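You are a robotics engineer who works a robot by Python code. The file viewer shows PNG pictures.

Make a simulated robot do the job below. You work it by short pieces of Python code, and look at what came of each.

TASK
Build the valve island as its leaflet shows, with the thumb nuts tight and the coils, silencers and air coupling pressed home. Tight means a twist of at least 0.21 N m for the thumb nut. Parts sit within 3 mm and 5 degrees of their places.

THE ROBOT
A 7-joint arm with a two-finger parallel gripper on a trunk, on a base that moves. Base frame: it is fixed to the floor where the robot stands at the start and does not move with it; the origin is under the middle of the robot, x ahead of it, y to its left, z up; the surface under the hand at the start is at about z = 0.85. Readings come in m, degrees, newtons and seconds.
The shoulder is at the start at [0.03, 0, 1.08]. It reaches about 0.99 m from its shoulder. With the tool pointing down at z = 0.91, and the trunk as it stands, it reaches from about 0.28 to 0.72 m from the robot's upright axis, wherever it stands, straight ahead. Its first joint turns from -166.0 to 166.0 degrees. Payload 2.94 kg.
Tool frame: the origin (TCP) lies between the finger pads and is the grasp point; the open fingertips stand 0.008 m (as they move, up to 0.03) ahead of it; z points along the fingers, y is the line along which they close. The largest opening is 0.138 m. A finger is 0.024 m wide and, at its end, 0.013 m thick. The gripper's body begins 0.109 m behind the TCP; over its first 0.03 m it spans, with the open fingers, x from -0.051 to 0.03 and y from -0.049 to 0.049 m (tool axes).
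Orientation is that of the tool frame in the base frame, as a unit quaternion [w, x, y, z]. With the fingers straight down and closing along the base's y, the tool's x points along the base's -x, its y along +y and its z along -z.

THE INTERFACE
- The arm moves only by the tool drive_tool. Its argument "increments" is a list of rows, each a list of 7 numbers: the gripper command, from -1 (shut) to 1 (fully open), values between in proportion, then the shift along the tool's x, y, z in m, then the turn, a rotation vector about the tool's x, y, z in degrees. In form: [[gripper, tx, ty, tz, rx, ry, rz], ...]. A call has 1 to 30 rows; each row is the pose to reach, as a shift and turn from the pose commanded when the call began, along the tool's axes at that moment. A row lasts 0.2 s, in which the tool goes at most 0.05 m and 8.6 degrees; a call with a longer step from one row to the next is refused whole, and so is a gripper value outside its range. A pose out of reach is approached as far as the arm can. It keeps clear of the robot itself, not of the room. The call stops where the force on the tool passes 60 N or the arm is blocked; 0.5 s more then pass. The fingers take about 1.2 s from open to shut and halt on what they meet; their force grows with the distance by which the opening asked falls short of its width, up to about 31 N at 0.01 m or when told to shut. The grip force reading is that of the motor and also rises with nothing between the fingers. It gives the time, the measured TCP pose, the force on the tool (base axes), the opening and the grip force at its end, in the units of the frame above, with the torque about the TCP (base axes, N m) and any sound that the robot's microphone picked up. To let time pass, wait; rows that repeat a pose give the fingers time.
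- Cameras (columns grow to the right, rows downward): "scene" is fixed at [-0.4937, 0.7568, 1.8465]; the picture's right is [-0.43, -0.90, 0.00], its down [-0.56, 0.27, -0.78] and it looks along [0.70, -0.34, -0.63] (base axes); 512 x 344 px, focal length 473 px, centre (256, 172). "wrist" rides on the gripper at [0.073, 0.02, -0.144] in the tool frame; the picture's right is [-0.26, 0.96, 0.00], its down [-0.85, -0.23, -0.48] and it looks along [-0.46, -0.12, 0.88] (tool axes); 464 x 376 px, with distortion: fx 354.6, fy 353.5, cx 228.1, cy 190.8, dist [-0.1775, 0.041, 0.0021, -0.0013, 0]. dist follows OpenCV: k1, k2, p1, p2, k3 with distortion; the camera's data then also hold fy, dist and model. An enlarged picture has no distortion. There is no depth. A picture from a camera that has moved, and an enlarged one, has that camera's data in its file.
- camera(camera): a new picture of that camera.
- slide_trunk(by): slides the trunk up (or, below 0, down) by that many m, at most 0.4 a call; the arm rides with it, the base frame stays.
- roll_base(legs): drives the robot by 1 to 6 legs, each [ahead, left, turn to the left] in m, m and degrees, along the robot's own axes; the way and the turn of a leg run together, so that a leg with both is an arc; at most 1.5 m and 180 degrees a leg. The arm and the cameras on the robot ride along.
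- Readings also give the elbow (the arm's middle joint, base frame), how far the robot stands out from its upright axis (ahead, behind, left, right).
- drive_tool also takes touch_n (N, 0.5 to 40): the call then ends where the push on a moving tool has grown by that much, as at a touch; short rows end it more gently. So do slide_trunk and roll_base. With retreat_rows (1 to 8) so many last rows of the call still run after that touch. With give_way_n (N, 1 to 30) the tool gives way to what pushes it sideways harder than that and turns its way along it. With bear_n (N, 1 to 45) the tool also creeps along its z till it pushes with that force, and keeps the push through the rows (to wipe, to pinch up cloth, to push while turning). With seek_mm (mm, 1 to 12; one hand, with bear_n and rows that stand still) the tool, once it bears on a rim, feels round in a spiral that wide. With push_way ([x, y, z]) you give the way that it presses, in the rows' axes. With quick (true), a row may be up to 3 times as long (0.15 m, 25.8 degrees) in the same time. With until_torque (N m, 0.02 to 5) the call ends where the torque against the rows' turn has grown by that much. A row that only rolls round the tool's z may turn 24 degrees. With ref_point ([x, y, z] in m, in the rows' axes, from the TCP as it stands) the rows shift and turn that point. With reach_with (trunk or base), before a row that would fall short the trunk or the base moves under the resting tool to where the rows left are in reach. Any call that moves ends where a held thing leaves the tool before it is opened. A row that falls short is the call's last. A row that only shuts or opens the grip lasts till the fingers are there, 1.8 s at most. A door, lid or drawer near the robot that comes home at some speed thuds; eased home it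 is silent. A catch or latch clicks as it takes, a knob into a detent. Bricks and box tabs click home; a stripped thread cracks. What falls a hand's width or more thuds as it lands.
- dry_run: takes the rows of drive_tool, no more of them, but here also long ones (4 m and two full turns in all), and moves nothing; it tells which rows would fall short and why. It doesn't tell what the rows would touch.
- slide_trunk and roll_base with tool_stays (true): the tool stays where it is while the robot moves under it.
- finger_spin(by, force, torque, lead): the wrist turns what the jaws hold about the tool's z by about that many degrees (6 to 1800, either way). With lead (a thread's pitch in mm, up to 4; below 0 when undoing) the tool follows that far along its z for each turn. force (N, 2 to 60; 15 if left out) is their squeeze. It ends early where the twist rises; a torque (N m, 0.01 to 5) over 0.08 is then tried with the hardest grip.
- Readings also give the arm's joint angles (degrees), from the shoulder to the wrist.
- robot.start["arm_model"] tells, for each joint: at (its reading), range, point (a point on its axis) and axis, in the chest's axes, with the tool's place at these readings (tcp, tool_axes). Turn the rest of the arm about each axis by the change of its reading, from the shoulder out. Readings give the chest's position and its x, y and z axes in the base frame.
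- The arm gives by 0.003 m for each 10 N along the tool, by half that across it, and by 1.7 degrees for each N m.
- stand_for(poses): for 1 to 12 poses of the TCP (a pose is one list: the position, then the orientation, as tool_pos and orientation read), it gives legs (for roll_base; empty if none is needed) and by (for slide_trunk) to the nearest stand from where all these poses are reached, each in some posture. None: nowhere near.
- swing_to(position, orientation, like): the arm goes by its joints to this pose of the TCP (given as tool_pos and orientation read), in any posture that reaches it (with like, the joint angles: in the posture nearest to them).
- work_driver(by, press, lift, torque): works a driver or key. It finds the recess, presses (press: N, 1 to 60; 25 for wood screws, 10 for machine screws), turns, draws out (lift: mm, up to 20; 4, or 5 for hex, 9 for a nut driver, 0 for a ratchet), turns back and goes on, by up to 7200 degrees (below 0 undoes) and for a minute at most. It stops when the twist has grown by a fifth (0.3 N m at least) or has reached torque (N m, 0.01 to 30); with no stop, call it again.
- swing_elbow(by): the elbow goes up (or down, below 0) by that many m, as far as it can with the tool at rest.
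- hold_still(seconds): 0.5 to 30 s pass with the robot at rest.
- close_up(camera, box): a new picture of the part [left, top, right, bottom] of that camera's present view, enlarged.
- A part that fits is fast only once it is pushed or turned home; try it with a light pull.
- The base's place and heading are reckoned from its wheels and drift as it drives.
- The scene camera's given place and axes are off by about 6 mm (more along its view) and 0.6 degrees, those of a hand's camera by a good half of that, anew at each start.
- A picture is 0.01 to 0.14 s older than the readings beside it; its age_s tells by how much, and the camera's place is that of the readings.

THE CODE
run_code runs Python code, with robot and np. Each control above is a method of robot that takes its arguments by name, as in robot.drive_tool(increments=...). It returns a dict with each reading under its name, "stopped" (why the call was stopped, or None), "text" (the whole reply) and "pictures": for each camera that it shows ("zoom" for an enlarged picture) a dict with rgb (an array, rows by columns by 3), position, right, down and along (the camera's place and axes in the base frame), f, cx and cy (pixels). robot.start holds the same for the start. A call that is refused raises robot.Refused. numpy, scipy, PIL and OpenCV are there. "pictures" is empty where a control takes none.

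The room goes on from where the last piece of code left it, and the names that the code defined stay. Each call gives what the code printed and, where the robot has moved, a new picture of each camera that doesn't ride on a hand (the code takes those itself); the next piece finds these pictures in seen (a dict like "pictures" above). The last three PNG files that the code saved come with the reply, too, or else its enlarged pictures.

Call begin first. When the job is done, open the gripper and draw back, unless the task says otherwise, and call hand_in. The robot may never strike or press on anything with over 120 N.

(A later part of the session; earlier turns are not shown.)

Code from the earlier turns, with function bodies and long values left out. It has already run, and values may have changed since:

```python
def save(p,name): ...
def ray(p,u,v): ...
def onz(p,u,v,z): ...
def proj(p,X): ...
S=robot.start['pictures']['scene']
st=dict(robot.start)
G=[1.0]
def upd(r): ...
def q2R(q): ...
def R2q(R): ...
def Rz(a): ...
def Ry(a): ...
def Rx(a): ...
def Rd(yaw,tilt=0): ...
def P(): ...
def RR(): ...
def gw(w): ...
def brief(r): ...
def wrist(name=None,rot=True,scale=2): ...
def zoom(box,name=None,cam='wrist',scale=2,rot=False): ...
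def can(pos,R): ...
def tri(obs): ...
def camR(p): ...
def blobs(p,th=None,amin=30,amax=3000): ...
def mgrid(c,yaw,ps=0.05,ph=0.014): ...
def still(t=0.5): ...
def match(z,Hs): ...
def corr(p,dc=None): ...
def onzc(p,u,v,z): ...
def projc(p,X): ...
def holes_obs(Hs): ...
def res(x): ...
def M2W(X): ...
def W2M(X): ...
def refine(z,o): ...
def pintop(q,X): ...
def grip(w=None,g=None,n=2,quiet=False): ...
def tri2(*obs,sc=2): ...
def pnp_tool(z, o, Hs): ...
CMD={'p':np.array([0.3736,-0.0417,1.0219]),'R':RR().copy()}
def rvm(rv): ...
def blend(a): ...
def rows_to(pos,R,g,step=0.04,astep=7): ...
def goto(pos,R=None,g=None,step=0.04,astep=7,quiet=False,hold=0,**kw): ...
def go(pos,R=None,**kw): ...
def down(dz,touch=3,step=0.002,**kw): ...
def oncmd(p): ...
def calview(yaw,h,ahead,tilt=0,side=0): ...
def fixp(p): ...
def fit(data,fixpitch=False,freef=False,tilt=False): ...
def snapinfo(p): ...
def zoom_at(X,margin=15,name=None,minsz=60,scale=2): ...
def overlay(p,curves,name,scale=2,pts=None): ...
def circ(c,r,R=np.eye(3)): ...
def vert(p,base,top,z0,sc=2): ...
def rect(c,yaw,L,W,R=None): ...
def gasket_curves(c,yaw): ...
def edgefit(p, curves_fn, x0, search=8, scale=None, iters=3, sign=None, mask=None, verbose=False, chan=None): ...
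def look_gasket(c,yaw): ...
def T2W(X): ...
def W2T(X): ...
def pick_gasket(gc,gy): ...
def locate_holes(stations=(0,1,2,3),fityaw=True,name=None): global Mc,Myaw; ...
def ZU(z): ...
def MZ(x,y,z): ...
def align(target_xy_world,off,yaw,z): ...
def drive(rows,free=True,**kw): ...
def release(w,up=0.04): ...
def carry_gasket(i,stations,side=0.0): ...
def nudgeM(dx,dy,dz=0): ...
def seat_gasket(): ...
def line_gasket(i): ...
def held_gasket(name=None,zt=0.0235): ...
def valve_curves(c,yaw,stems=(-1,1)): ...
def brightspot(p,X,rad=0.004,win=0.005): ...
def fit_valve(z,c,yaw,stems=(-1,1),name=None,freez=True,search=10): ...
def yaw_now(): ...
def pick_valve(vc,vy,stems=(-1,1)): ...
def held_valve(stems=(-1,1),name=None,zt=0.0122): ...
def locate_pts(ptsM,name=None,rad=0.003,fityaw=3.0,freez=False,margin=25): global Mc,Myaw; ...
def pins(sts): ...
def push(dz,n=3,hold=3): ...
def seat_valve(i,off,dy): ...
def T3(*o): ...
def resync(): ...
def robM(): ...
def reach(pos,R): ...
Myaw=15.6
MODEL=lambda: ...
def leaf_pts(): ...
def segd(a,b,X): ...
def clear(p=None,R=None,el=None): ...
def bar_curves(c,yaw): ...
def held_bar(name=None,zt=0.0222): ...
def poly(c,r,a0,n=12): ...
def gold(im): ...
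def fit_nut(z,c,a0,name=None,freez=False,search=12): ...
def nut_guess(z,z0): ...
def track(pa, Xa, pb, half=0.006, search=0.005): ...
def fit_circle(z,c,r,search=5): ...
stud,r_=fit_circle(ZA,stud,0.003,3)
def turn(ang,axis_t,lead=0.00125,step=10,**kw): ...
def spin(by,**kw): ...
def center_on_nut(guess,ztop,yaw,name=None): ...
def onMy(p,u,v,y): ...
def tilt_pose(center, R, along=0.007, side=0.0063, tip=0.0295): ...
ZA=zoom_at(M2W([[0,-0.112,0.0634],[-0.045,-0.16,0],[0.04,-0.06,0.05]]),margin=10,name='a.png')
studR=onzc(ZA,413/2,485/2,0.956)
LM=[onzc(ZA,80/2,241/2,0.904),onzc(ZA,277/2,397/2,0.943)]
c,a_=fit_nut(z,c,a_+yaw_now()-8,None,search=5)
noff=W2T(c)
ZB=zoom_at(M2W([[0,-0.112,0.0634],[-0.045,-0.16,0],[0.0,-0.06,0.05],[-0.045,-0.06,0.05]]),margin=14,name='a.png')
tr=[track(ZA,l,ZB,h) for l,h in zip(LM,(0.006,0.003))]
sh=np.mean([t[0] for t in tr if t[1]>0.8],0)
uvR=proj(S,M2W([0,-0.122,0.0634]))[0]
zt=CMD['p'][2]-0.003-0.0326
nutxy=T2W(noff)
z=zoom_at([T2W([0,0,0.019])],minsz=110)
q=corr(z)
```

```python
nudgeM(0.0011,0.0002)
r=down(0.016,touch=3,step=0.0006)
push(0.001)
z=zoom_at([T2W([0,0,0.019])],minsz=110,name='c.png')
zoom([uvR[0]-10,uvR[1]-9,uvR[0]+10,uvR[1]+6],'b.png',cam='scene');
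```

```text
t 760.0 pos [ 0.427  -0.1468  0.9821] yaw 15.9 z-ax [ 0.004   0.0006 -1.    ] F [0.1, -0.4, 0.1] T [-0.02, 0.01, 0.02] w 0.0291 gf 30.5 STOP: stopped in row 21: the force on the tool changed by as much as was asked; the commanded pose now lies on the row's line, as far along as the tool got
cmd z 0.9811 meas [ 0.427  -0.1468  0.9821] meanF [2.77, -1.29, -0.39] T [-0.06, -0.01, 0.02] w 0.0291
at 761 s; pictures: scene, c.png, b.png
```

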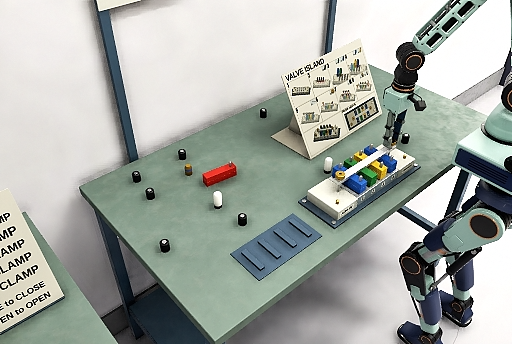

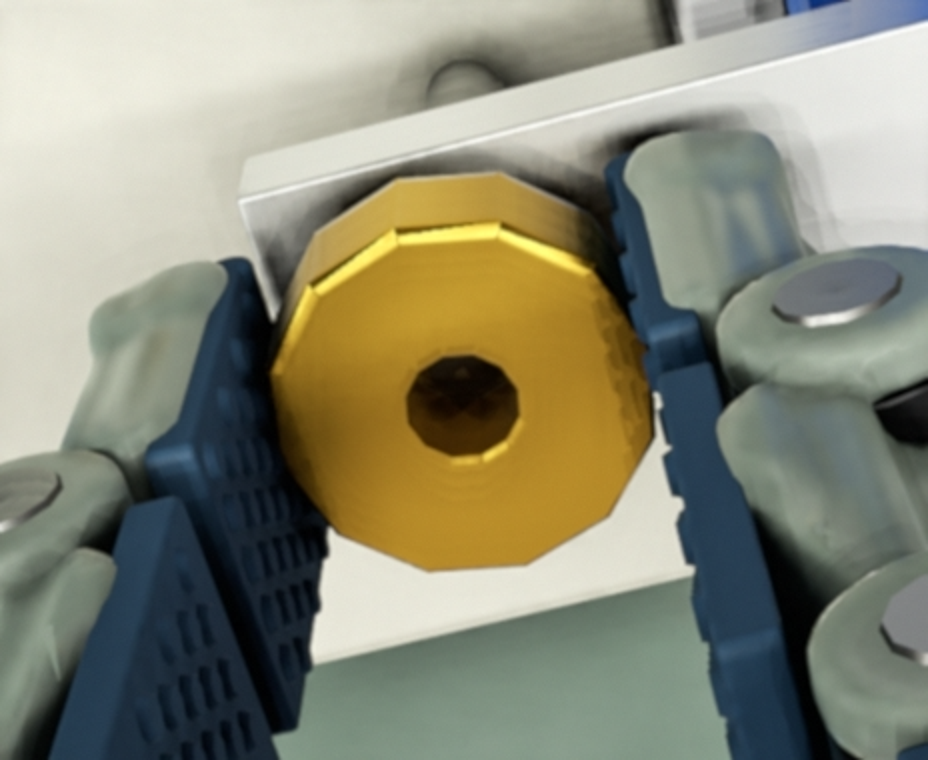

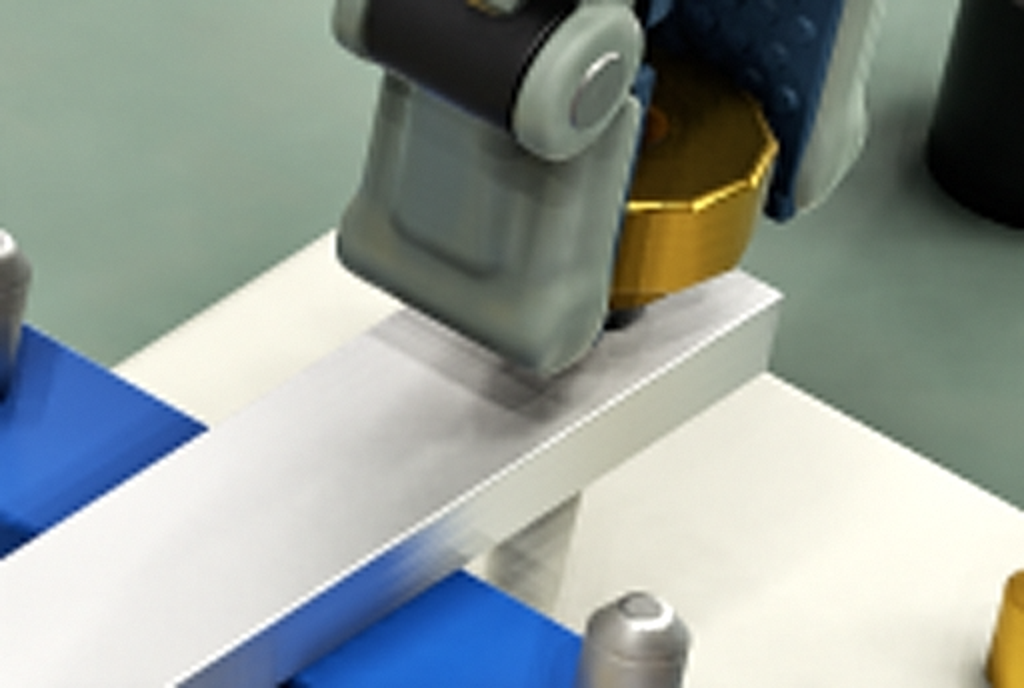

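```python
goto(CMD['p']+[0.0004,-0.0002,0],quiet=True); push(0.001)
ntrue=np.array([-0.0005,-0.0006,0])
r=turn(60,ntrue,step=8,until_torque=0.12); F1=np.array(st['mean force'])
r=turn(50,ntrue,step=8,until_torque=0.12); F=np.array(st['mean force'])
axisR=CMD['p']+CMD['R']@ntrue+np.array([F[0],F[1],0])/6700; print(axisR)
zc=CMD['p'][2]+0.0008
grip(0.038,quiet=True)
go([axisR[0],axisR[1],zc],Rd(Myaw),quiet=True,astep=8); still()
z=zoom_at([T2W([0,0,0.019])],minsz=110); c=nut_guess(z,CMD['p'][2]-0.0172); c,a_=fit_nut(z,c,10,'a.png',search=6); print(W2T(c)*1000,c)
zoom([uvR[0]-10,uvR[1]-9,uvR[0]+10,uvR[1]+6],'b.png',cam='scene');
```

```text
cmd z 0.9801 meas [ 0.427  -0.1468  0.9821] meanF [0.16, -0.24, 5.66] T [-0.03, 0.03, 0.01] w 0.0291 
t 765.1 pos [ 0.4272 -0.1477  0.9809] yaw -43.9 z-ax [ 0.0015 -0.0071 -1.    ] F [-1.6, -3.0, 5.6] T [-0.02, 0.05, 0.04] w 0.0291 gf 30.7  
   meanF [0.07, -2.78, 5.57] J7 108.3 cmd z 0.9799
t 767.1 pos [ 0.426  -0.1481  0.9815] yaw -94.3 z-ax [-0.0043 -0.0013 -1.    ] F [-2.5, -2.2, 6.2] T [-0.07, 0.02, 0.02] w 0.0291 gf 31.0  
   meanF [-2.77, -2.93, 5.89] J7 155.6 cmd z 0.9797
[ 0.427  -0.1485  0.9797]
fit [ 0.4284 -0.1481  1.0813  0.9633] n 87 / 87 inl 68 med 0.64
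[-1.4769  0.0002 17.2008] [ 0.4284 -0.1481  0.9633]
at 772 s; pictures: scene, a.png, b.png
```

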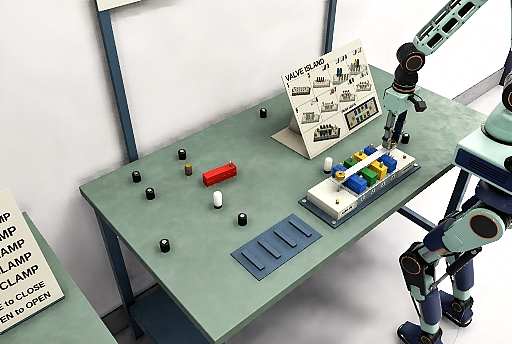

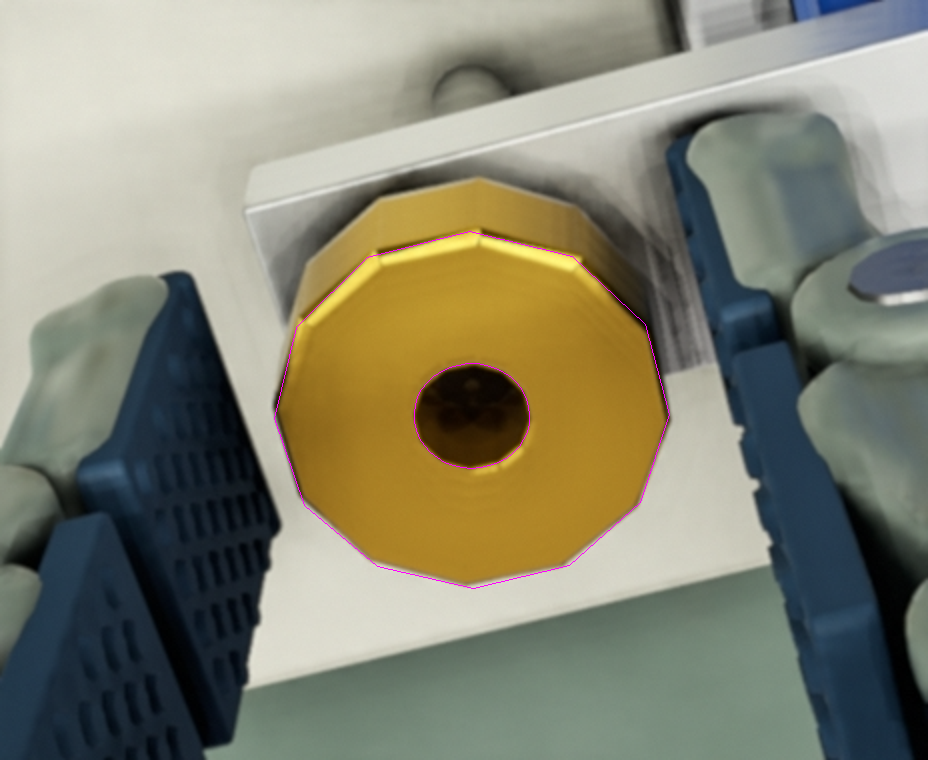

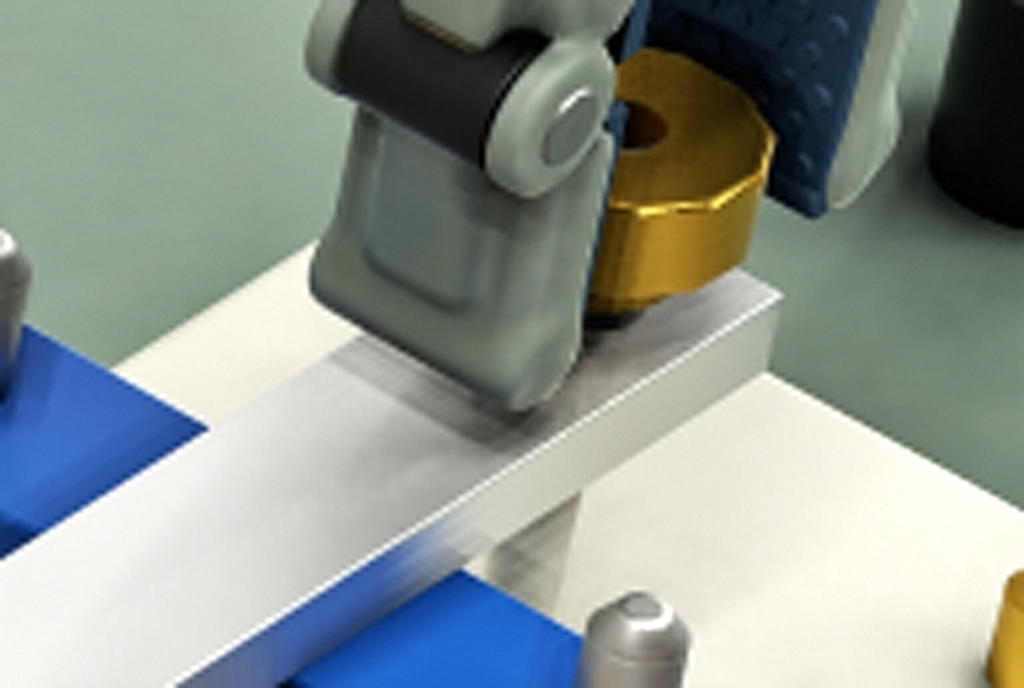

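```python
goto(T2W([-0.0009,0.0003,-0.0005]),quiet=True)
axisR=CMD['p'].copy()
r=spin(1080,force=15,torque=0.05,lead=1.25)
z=zoom_at([T2W([0,0,0.019])],minsz=110,name='a.png')
zoom([uvR[0]-10,uvR[1]-9,uvR[0]+10,uvR[1]+6],'b.png',cam='scene')
uvL=proj(S,stud)[0]; zoom([uvL[0]-15,uvL[1]-15,uvL[0]+15,uvL[1]+8],'c.png',cam='scene');
```

```text
time_s: 839.2
tool_pos: [0.4268, -0.1487, 0.9782]
orientation: [-0.002, 0.995, 0.105, -0.002]
wrist_force: [0.9, -1.3, -0.6]
mean force: [-0.13, 0.01, 0.17]
wrist_torque: [0.01, 0.0, 0.01]
gripper_width: 0.044
grasp_force: 0.1
joint angles: [-0.2, 15.8, 47.4, 132.7, -18.5, 37.9, -115.0]
elbow: [0.3634, -0.3793, 1.5062]
trunk travel left (down, up): [-0.386, 0.067]
robot x, y, heading: [0.2271, -0.4456, 15.5]
stands out: [0.37, 0.283, 0.286, 0.283]
chest position: [0.2265, -0.4462, 1.1655]
chest axes: [[0.963, 0.2695, 0.0], [-0.2695, 0.963, 0.0], [0.0, 0.0, 1.0]]
fingers rolled: 725.0
strokes: 9
stopped: the twist at the wrist rose to the torque asked for
at 839 s; pictures: scene, a.png, b.png, c.png
```

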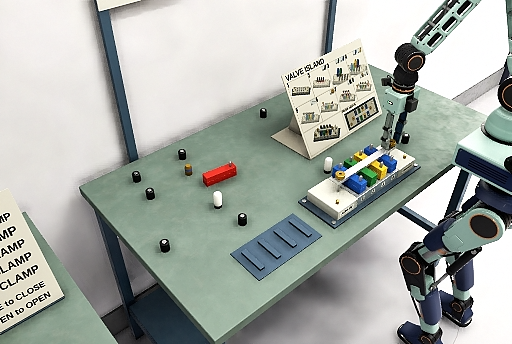

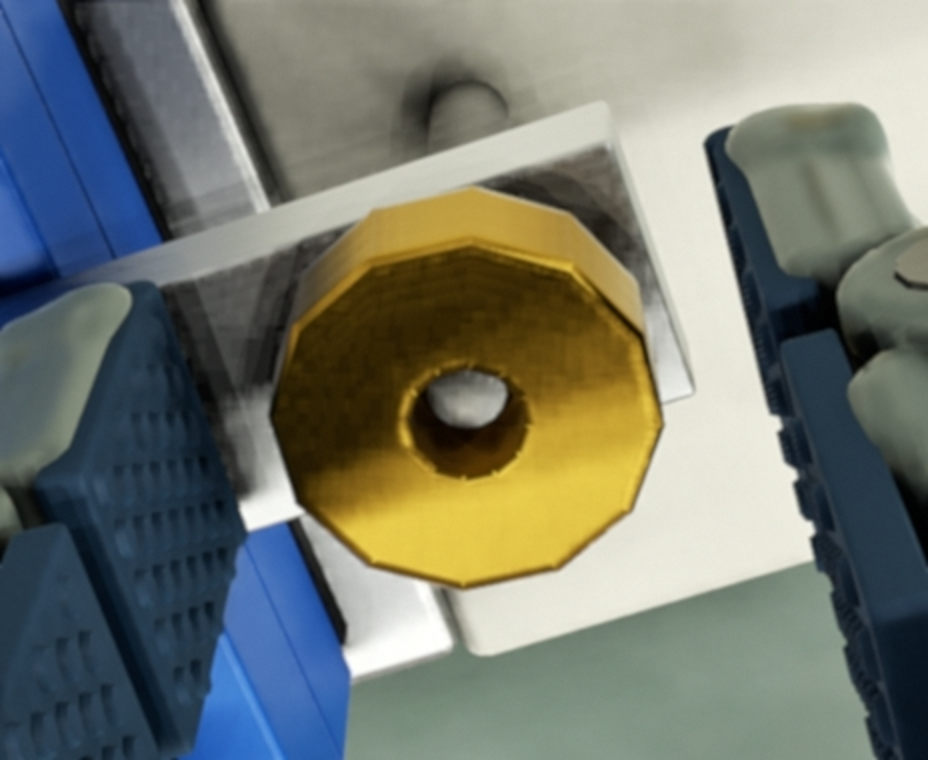

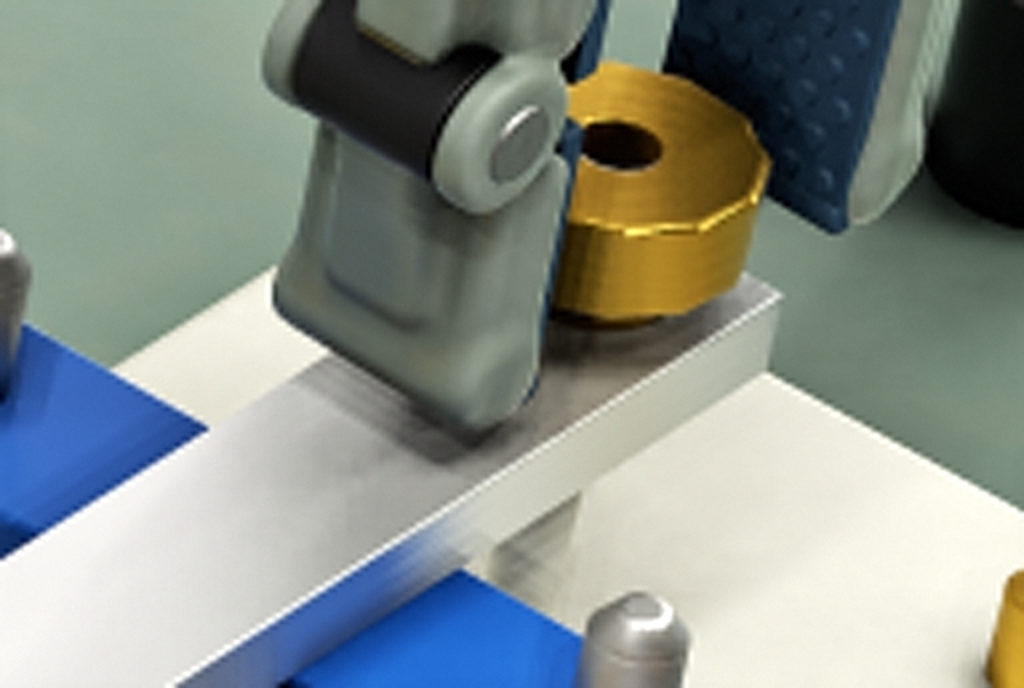

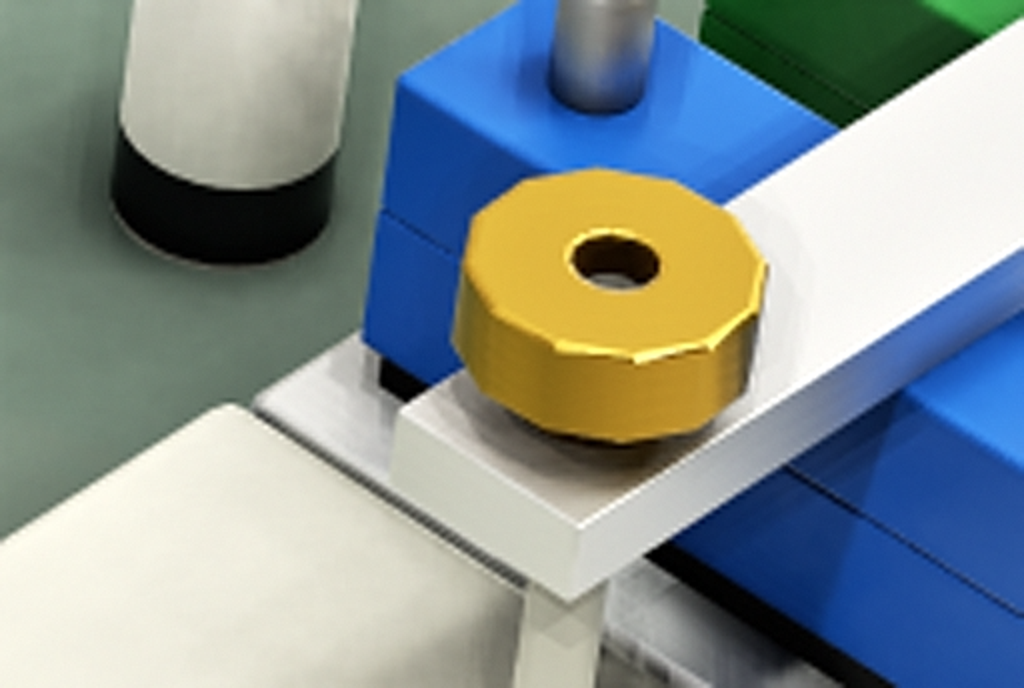

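```python
r=spin(540,force=15,torque=0.10,lead=1.25)
z=zoom_at([T2W([0,0,0.019])],minsz=110,name='a.png')
zoom([uvR[0]-10,uvR[1]-9,uvR[0]+10,uvR[1]+6],'b.png',cam='scene')
zoom([uvL[0]-15,uvL[1]-15,uvL[0]+15,uvL[1]+8],'c.png',cam='scene');
```

```text
time_s: 866.5
tool_pos: [0.4263, -0.149, 0.976]
orientation: [-0.003, -0.099, 0.995, 0.005]
wrist_force: [0.1, -0.9, 1.0]
mean force: [-0.1, 0.02, 0.12]
wrist_torque: [-0.03, -0.01, 0.05]
gripper_width: 0.0437
grasp_force: 0.1
joint angles: [-30.9, 11.5, 13.2, 133.1, -3.3, 35.5, 50.7]
elbow: [0.3212, -0.3571, 1.5101]
trunk travel left (down, up): [-0.386, 0.067]
robot x, y, heading: [0.2271, -0.4456, 15.5]
stands out: [0.328, 0.283, 0.284, 0.283]
chest position: [0.2265, -0.4462, 1.1655]
chest axes: [[0.963, 0.2695, 0.0], [-0.2695, 0.963, 0.0], [0.0, 0.0, 1.0]]
fingers rolled: 540.0
strokes: 4
at 867 s; pictures: scene, a.png, b.png, c.png
```

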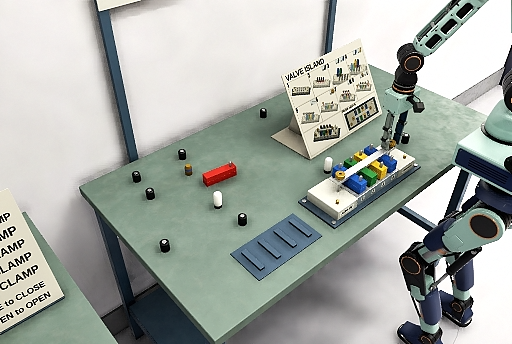

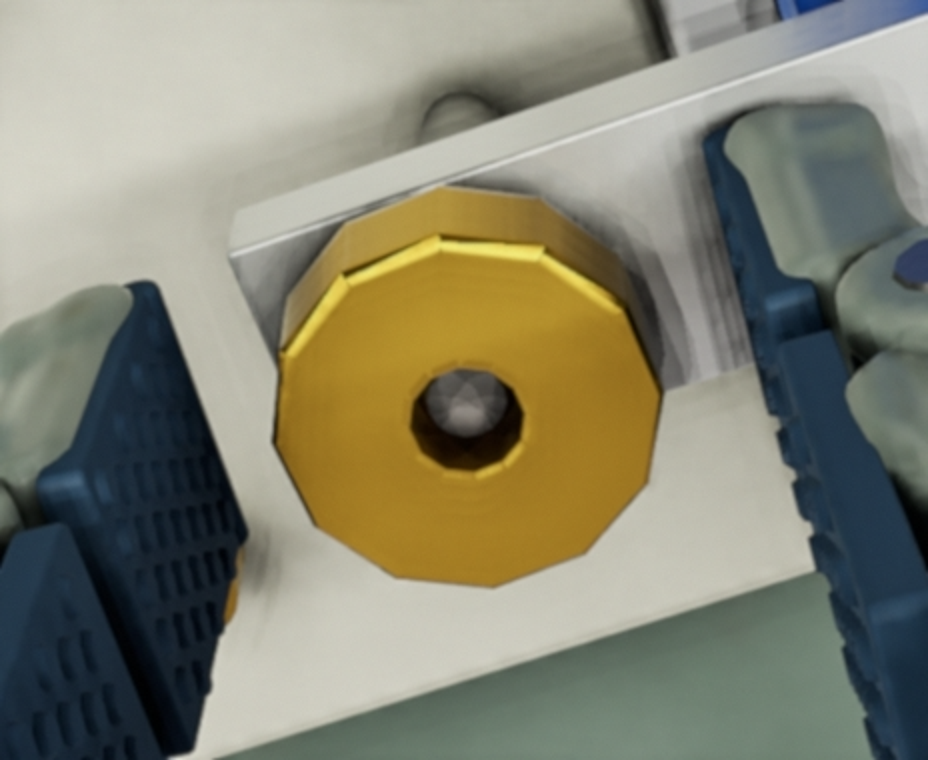

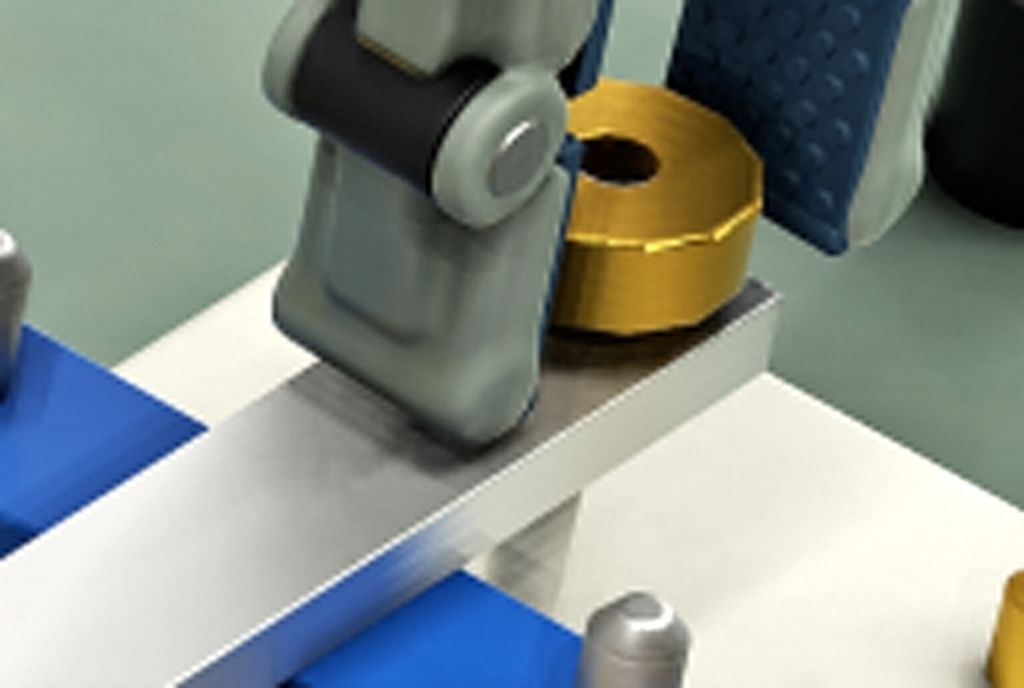

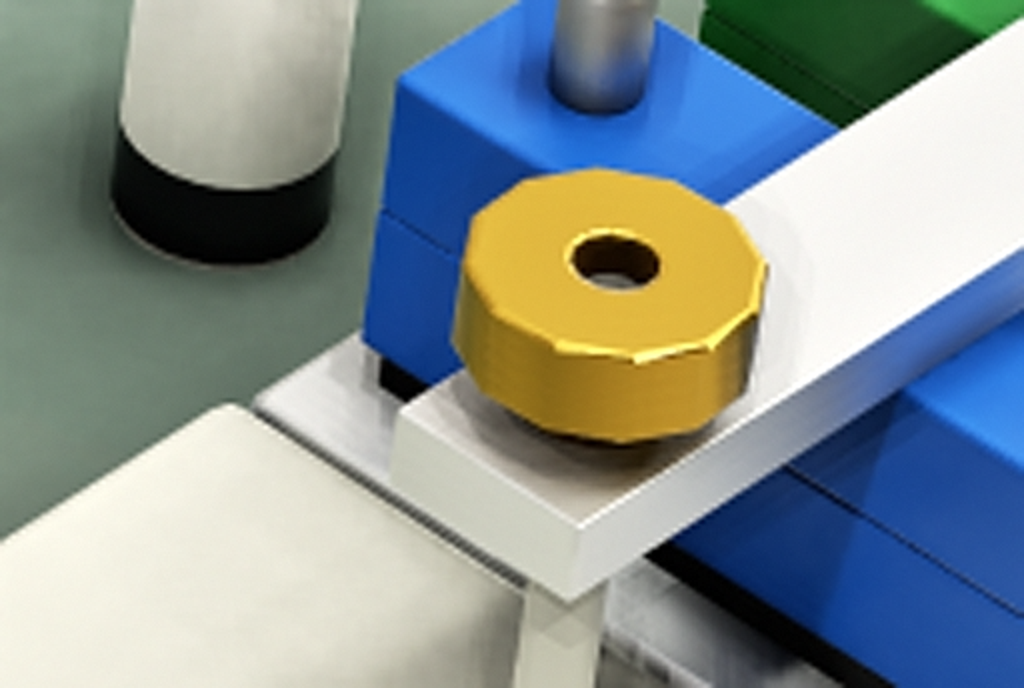

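```python
def twist(n=6):
    T=[];F=[]
    for i in range(n): r=still(0.5); T.append(r['wrist_torque']); F.append(r['mean force'])
    return np.mean(T,0),np.mean(F,0)
def nutgrip():
    grip(0.033,quiet=True); grip(g=-1,n=3,quiet=True)
def zero_side():
    F=np.array(still()['mean force']); goto(CMD['p']+np.array([F[0]/6700,F[1]/6700,F[2]/3300]),quiet=True,hold=1); 
Rz0=Rd(Myaw+90)
go(CMD['p'],Rd(Myaw+90),quiet=True,astep=8); T0,F0=twist(); print('free',T0,F0,st['joint angles'][6])
nutgrip(); zero_side(); print('held',twist(4),st['gripper_width'])
tot=0
for k in range(4):
    y0=yaw_now(); r=turn(45,[0,0],step=3,until_torque=0.1); T,F=twist(4); tot+=(y0-yaw_now()+180)%360-180; print('   total',round(tot,1),'Tz',(T-T0).round(3),'F',F.round(1))
    if r['stopped'] or T[2]-T0[2]>0.08: break
```

```text
free [-0.005   0.0133 -0.0167] [-0.07    0.09   -0.0167] -37.1
held (array([ 0.0175, -0.0375, -0.025 ]), array([0.09  , 0.135 , 0.0775])) 0.0282
t 880.9 pos [ 0.4263 -0.1489  0.976 ] yaw 60.9 z-ax [-0.002   0.0034 -1.    ] F [0.5, 0.3, 0.0] T [-0.02, -0.03, 0.01] w 0.0282 gf 30.6  
   meanF [0.27, -0.18, -0.36] J7 5.0 cmd z 0.9759
   total 45.0 Tz [-0.008 -0.011  0.007] F [-0.  -0.  -0.1]
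t 886.4 pos [ 0.4262 -0.1488  0.9759] yaw 16.0 z-ax [-0.0006  0.004  -1.    ] F [0.1, 0.5, -0.4] T [-0.02, -0.02, 0.04] w 0.0282 gf 30.6  
   meanF [0.25, -0.47, -0.17] J7 47.6 cmd z 0.9757
   total 90.0 Tz [-0.022 -0.016  0.019] F [ 0.   0.1 -0.1]
t 892.7 pos [ 0.4262 -0.1487  0.9757] yaw -29.0 z-ax [ 0.001   0.0039 -1.    ] F [-0.3, -0.2, 2.9] T [-0.03, 0.02, 0.09] w 0.0282 gf 31.4  
   meanF [-0.6, -0.41, 2.75] J7 90.4 cmd z 0.9756
   total 135.0 Tz [-0.018  0.027  0.047] F [-0.3 -0.1  2.7]
t 897.2 pos [ 0.4262 -0.1487  0.9757] yaw -44.0 z-ax [-0.0011  0.0026 -1.    ] F [-0.3, -0.2, 0.2] T [-0.01, 0.04, -0.03] w 0.0279 gf 30.8 STOP: stopped in row 7: the torque grew by the amount asked; the commanded pose is now the measured one
   meanF None J7 104.8 cmd z 0.9757
   total 149.9 Tz [ 0.015 -0.033  0.017] F [-0.1 -0.1  0.2]
at 899 s; pictures: scene
```

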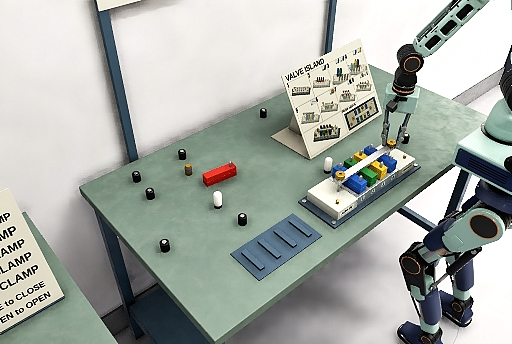

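```python
axisR=CMD['p'].copy()
release(0.042,0.055)
zoom([uvR[0]-10,uvR[1]-9,uvR[0]+10,uvR[1]+6],'b.png',cam='scene')
zoom([uvL[0]-15,uvL[1]-15,uvL[0]+15,uvL[1]+8],'c.png',cam='scene')
guess=axisR+Rz(Myaw)@[0,0.244,0]
go([guess[0],guess[1],1.03],Rd(Myaw+30),quiet=True)
c,a_=center_on_nut(guess,0.9595,Myaw+60,'a.png'); print(st['joint angles'])
```

```text
fit [0.362  0.0879 4.293  0.9595] n 86 / 87 inl 64 med 0.49
fit [0.362  0.0878 4.5422 0.9595] n 85 / 87 inl 63 med 0.5
nut [0.362  0.0878 0.9595] 4.542222224728184 [0.0041 0.1303 0.0658] in tool [-2.553  -1.6447 33.    ]
[-43.6, 37.2, 27.7, 91.8, -19.9, 55.9, 17.5]
at 908 s; pictures: scene, b.png, c.png, a.png
```

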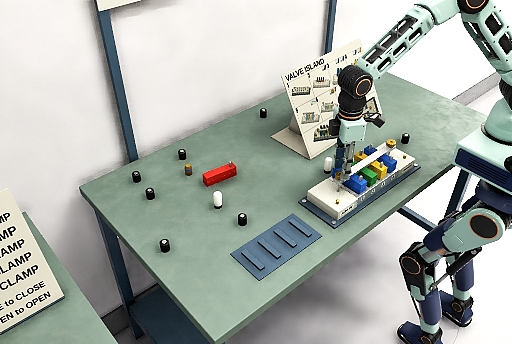

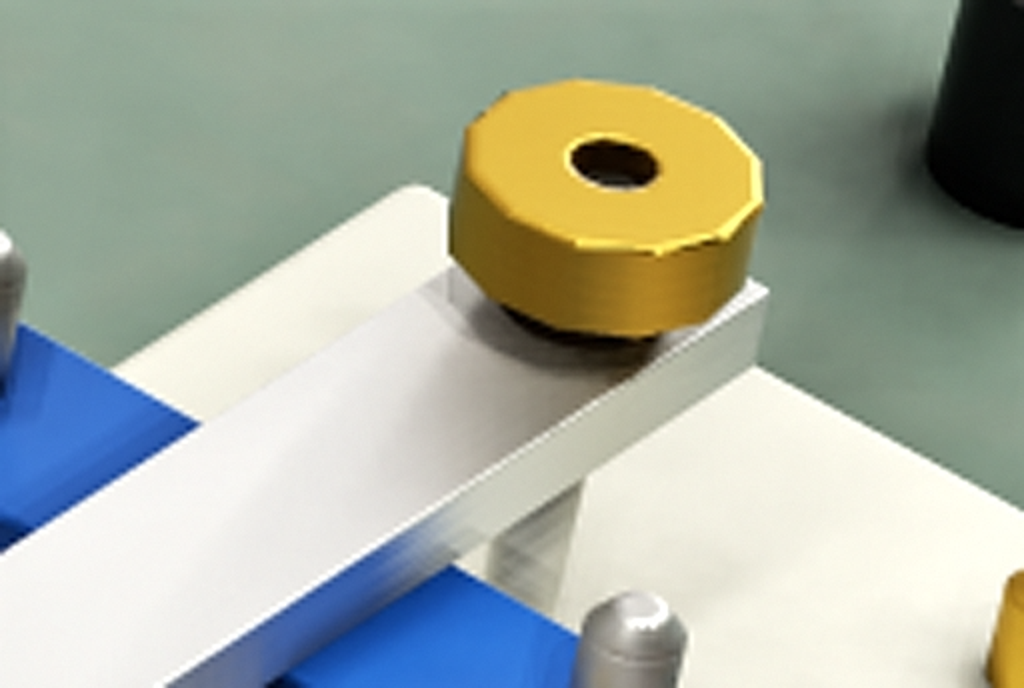

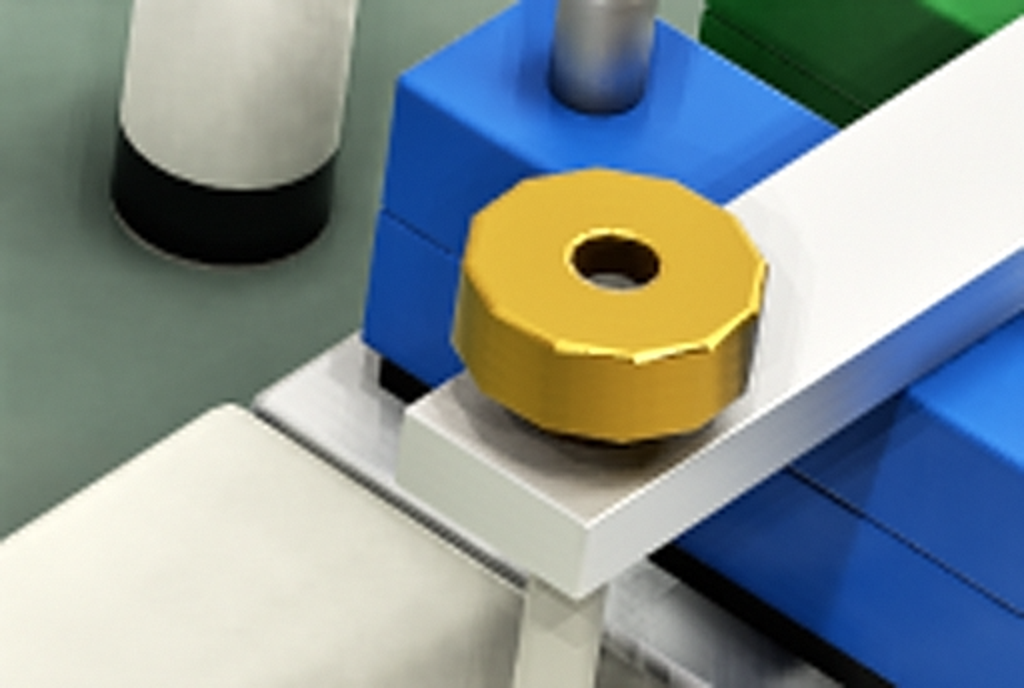

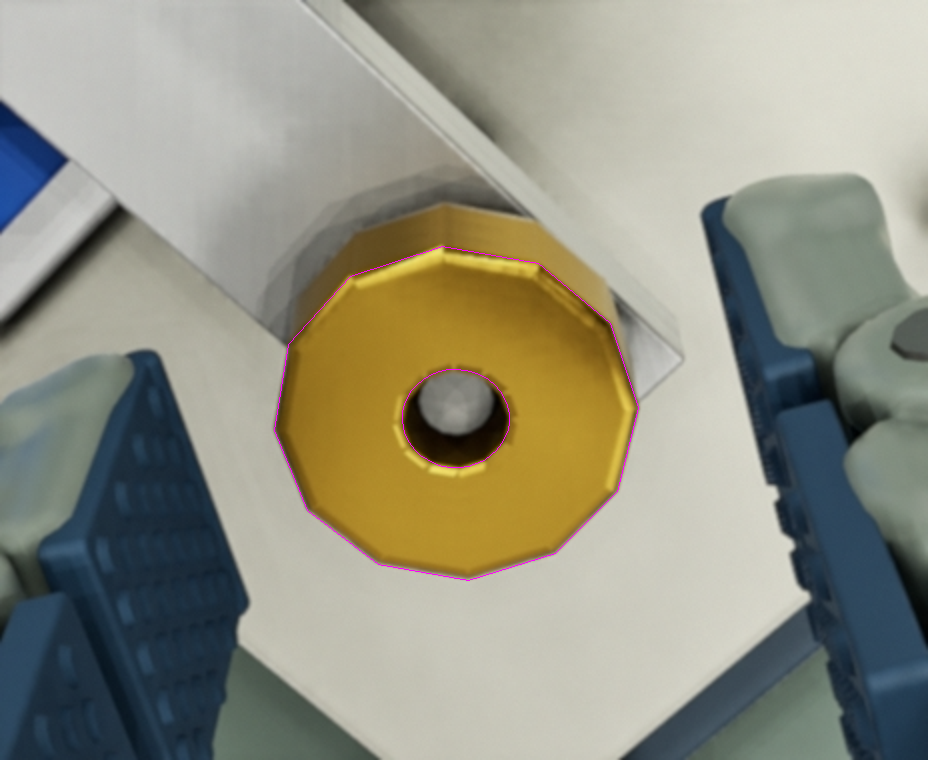

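```python
ax=c-Rz(yaw_now())@[0.0005,0,0]
go([ax[0],ax[1],0.977],quiet=True,step=0.004,touch_n=3)
go(CMD['p'],Rd(Myaw+150),quiet=True,astep=8); T0,F0=twist(); print('free',T0,F0,st['joint angles'][6])
nutgrip(); zero_side(); print('held',twist(4),st['gripper_width'])
def creep(target,maxang,step=2.0,chunk=10,verbose=True):
    # turn clockwise in small plain moves until the held twist reaches the target
    tot=0; T=np.zeros(3)
    while tot<maxang and st['joint angles'][6]<160:
        ch=chunk if T[2]-T0[2]<0.06 else step
        n=max(1,int(ch/2.5)); rows=[[G[0],0,0,0.00125*ch*i/n/360,0,0,ch*i/n] for i in range(1,n+1)]; rows+=[rows[-1]]*2
        r=drive(rows,free=False); tot+=ch; T,F=twist(3); T=(3*T+np.array(r['wrist_torque']))/4
        snd=[l for l in r['text'].split('\n') if any(k in l.lower() for k in('sound','heard','click','crack'))]
        if verbose: print(tot,'Tz %.3f'%(T[2]-T0[2]),'F',F.round(1),'w',st['gripper_width'],'J7',st['joint angles'][6],snd or '',r['stopped'] or '')
        if T[2]-T0[2]>=target or snd or r['stopped']: break
    return T[2]-T0[2]
creep(0.18,200,chunk=6)
```

```text
free [ 0.0133  0.     -0.0083] [ 0.1067  0.11   -0.0517] -61.4
held (array([-0.0425,  0.0125,  0.03  ]), array([-0.8   , -2.3125,  0.0925])) 0.0299
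6 Tz 0.031 F [ 0.  -0.  -0.2] w 0.0299 J7 -55.5  
12 Tz 0.006 F [-0.2 -0.3 -0.1] w 0.0299 J7 -50.3  
18 Tz 0.006 F [-0.2 -0.1  0.2] w 0.0299 J7 -45.1  
24 Tz 0.018 F [-0.3 -0.3  0.1] w 0.0299 J7 -39.9  
30 Tz 0.041 F [-0.3 -2.5  0.1] w 0.0299 J7 -34.8  
36 Tz 0.048 F [-1.1 -2.9  0.2] w 0.0299 J7 -29.7  
42 Tz 0.038 F [-0.8 -2.7  0.2] w 0.0299 J7 -24.5  
48 Tz 0.016 F [-1.3 -2.4  0. ] w 0.0299 J7 -19.3  
54 Tz 0.036 F [-1.1 -3.1  0.2] w 0.0299 J7 -14.0  
60 Tz 0.041 F [-1.2 -3.3 -0.2] w 0.0299 J7 -8.7  
66 Tz 0.058 F [-0.7 -3.3 -0.2] w 0.0299 J7 -3.5  
72 Tz 0.058 F [-1.6 -2.5  0. ] w 0.0299 J7 1.6  
78 Tz 0.048 F [-1.1 -2.8 -0.1] w 0.0299 J7 6.8  
84 Tz 0.031 F [-1.1 -2.6 -0.1] w 0.0299 J7 11.9  
90 Tz 0.046 F [-1.  -2.6 -0.1] w 0.0299 J7 17.1  
96 Tz 0.046 F [-1.2 -2.9 -0.1] w 0.0299 J7 22.4  
102 Tz 0.033 F [-1.1 -2.8 -0. ] w 0.0299 J7 27.9  
108 Tz 0.051 F [-1.5 -3.   0. ] w 0.0299 J7 33.1  
114 Tz 0.088 F [-0.7 -3.1 -0.2] w 0.0299 J7 38.2  
116.0 Tz 0.063 F [-1.5 -2.5 -0. ] w 0.0299 J7 40.0  
118.0 Tz 0.046 F [-1.2 -2.5 -0. ] w 0.0299 J7 41.5  
124.0 Tz 0.048 F [-1.1 -2.8  0.1] w 0.0299 J7 46.5  
130.0 Tz 0.061 F [-1.3 -2.8 -0.2] w 0.0297 J7 51.7  
132.0 Tz 0.061 F [-0.9 -2.6 -0.3] w 0.0297 J7 53.7  
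134.0 Tz 0.066 F [-0.8 -2.7 -0. ] w 0.0297 J7 55.4  
136.0 Tz 0.046 F [-0.9 -2.6 -0.3] w 0.0297 J7 57.3  
142.0 Tz 0.061 F [-1.2 -2.7 -0.1] w 0.0297 J7 62.3  
144.0 Tz 0.046 F [-0.7 -2.8  0.2] w 0.0297 J7 64.0  
150.0 Tz 0.066 F [-1.4 -2.8 -0. ] w 0.0297 J7 69.1  
152.0 Tz 0.061 F [-2.2 -2.4  0.1] w 0.0297 J7 71.1  
154.0 Tz 0.061 F [-1.2 -2.9 -0.1] w 0.0297 J7 72.8  
156.0 Tz 0.068 F [-2.4 -2.2 -0.2] w 0.0297 J7 74.4  
158.0 Tz 0.078 F [-1.4 -2.8 -0.2] w 0.0297 J7 76.3  
160.0 Tz 0.068 F [-2.7  0.2 -0. ] w 0.0297 J7 77.9  
162.0 Tz 0.028 F [-2.3  0.4 -0.2] w 0.0297 J7 79.6  
168.0 Tz 0.078 F [-2.9  0.7  0. ] w 0.0297 J7 84.9  
170.0 Tz 0.053 F [-3.6 -0.9 -0.1] w 0.0297 J7 86.9  
176.0 Tz 0.061 F [-2.3 -1.9 -0. ] w 0.0292 J7 91.8  
178.0 Tz 0.031 F [ 1.4 -2.1 -2.1] w 0.0292 J7 93.6  
184.0 Tz -0.054 F [ 0.9 -2.3 -2.7] w 0.0284 J7 99.0  
190.0 Tz 0.056 F [-0.5 -2.  -2.8] w 0.0278 J7 104.4  
196.0 Tz 0.071 F [-0.2 -2.2 -3.1] w 0.0278 J7 109.4  
198.0 Tz 0.073 F [-1.6 -4.  -2.9] w 0.0278 J7 111.3  
200.0 Tz 0.071 F [-2.  -3.8 -3.2] w 0.0278 J7 112.9
at 1023 s; pictures: scene
```

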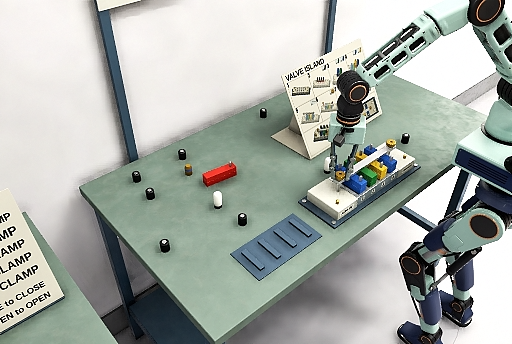

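```python
axisL=CMD['p'].copy()+np.r_[np.array(st['mean force'][:2])/6700,0]
grip(0.042,quiet=True); go(axisL,Rd(Myaw+70),quiet=True,astep=8); go(axisL,Rd(Myaw+180),quiet=True,astep=8); still(); print(st['joint angles'])
zoom([uvR[0]-10,uvR[1]-9,uvR[0]+10,uvR[1]+6],'b.png',cam='scene')
zoom([uvL[0]-15,uvL[1]-15,uvL[0]+15,uvL[1]+8],'c.png',cam='scene')
z=zoom_at([T2W([0,0,0.019])],minsz=110); c,a_=fit_nut(z,T2W([0,0,0.0178]),10,None,search=14); c,a_=fit_nut(z,c,a_,'a.png',search=4); print(W2T(c)*1000,a_,CMD['p'])
```

```text
[-28.7, 47.1, 51.6, 92.3, -41.1, 61.1, -87.9]
fit [0.3595 0.0869 7.8368 0.9585] n 80 / 87 inl 33 med 1.16
fit [ 0.3595  0.0868 12.0309  0.9585] n 63 / 87 inl 37 med 0.8
[-1.8434 -0.9262 17.7978] 12.030933214425424 [0.3615 0.0864 0.9763]
at 1033 s; pictures: scene, b.png, c.png, a.png
```

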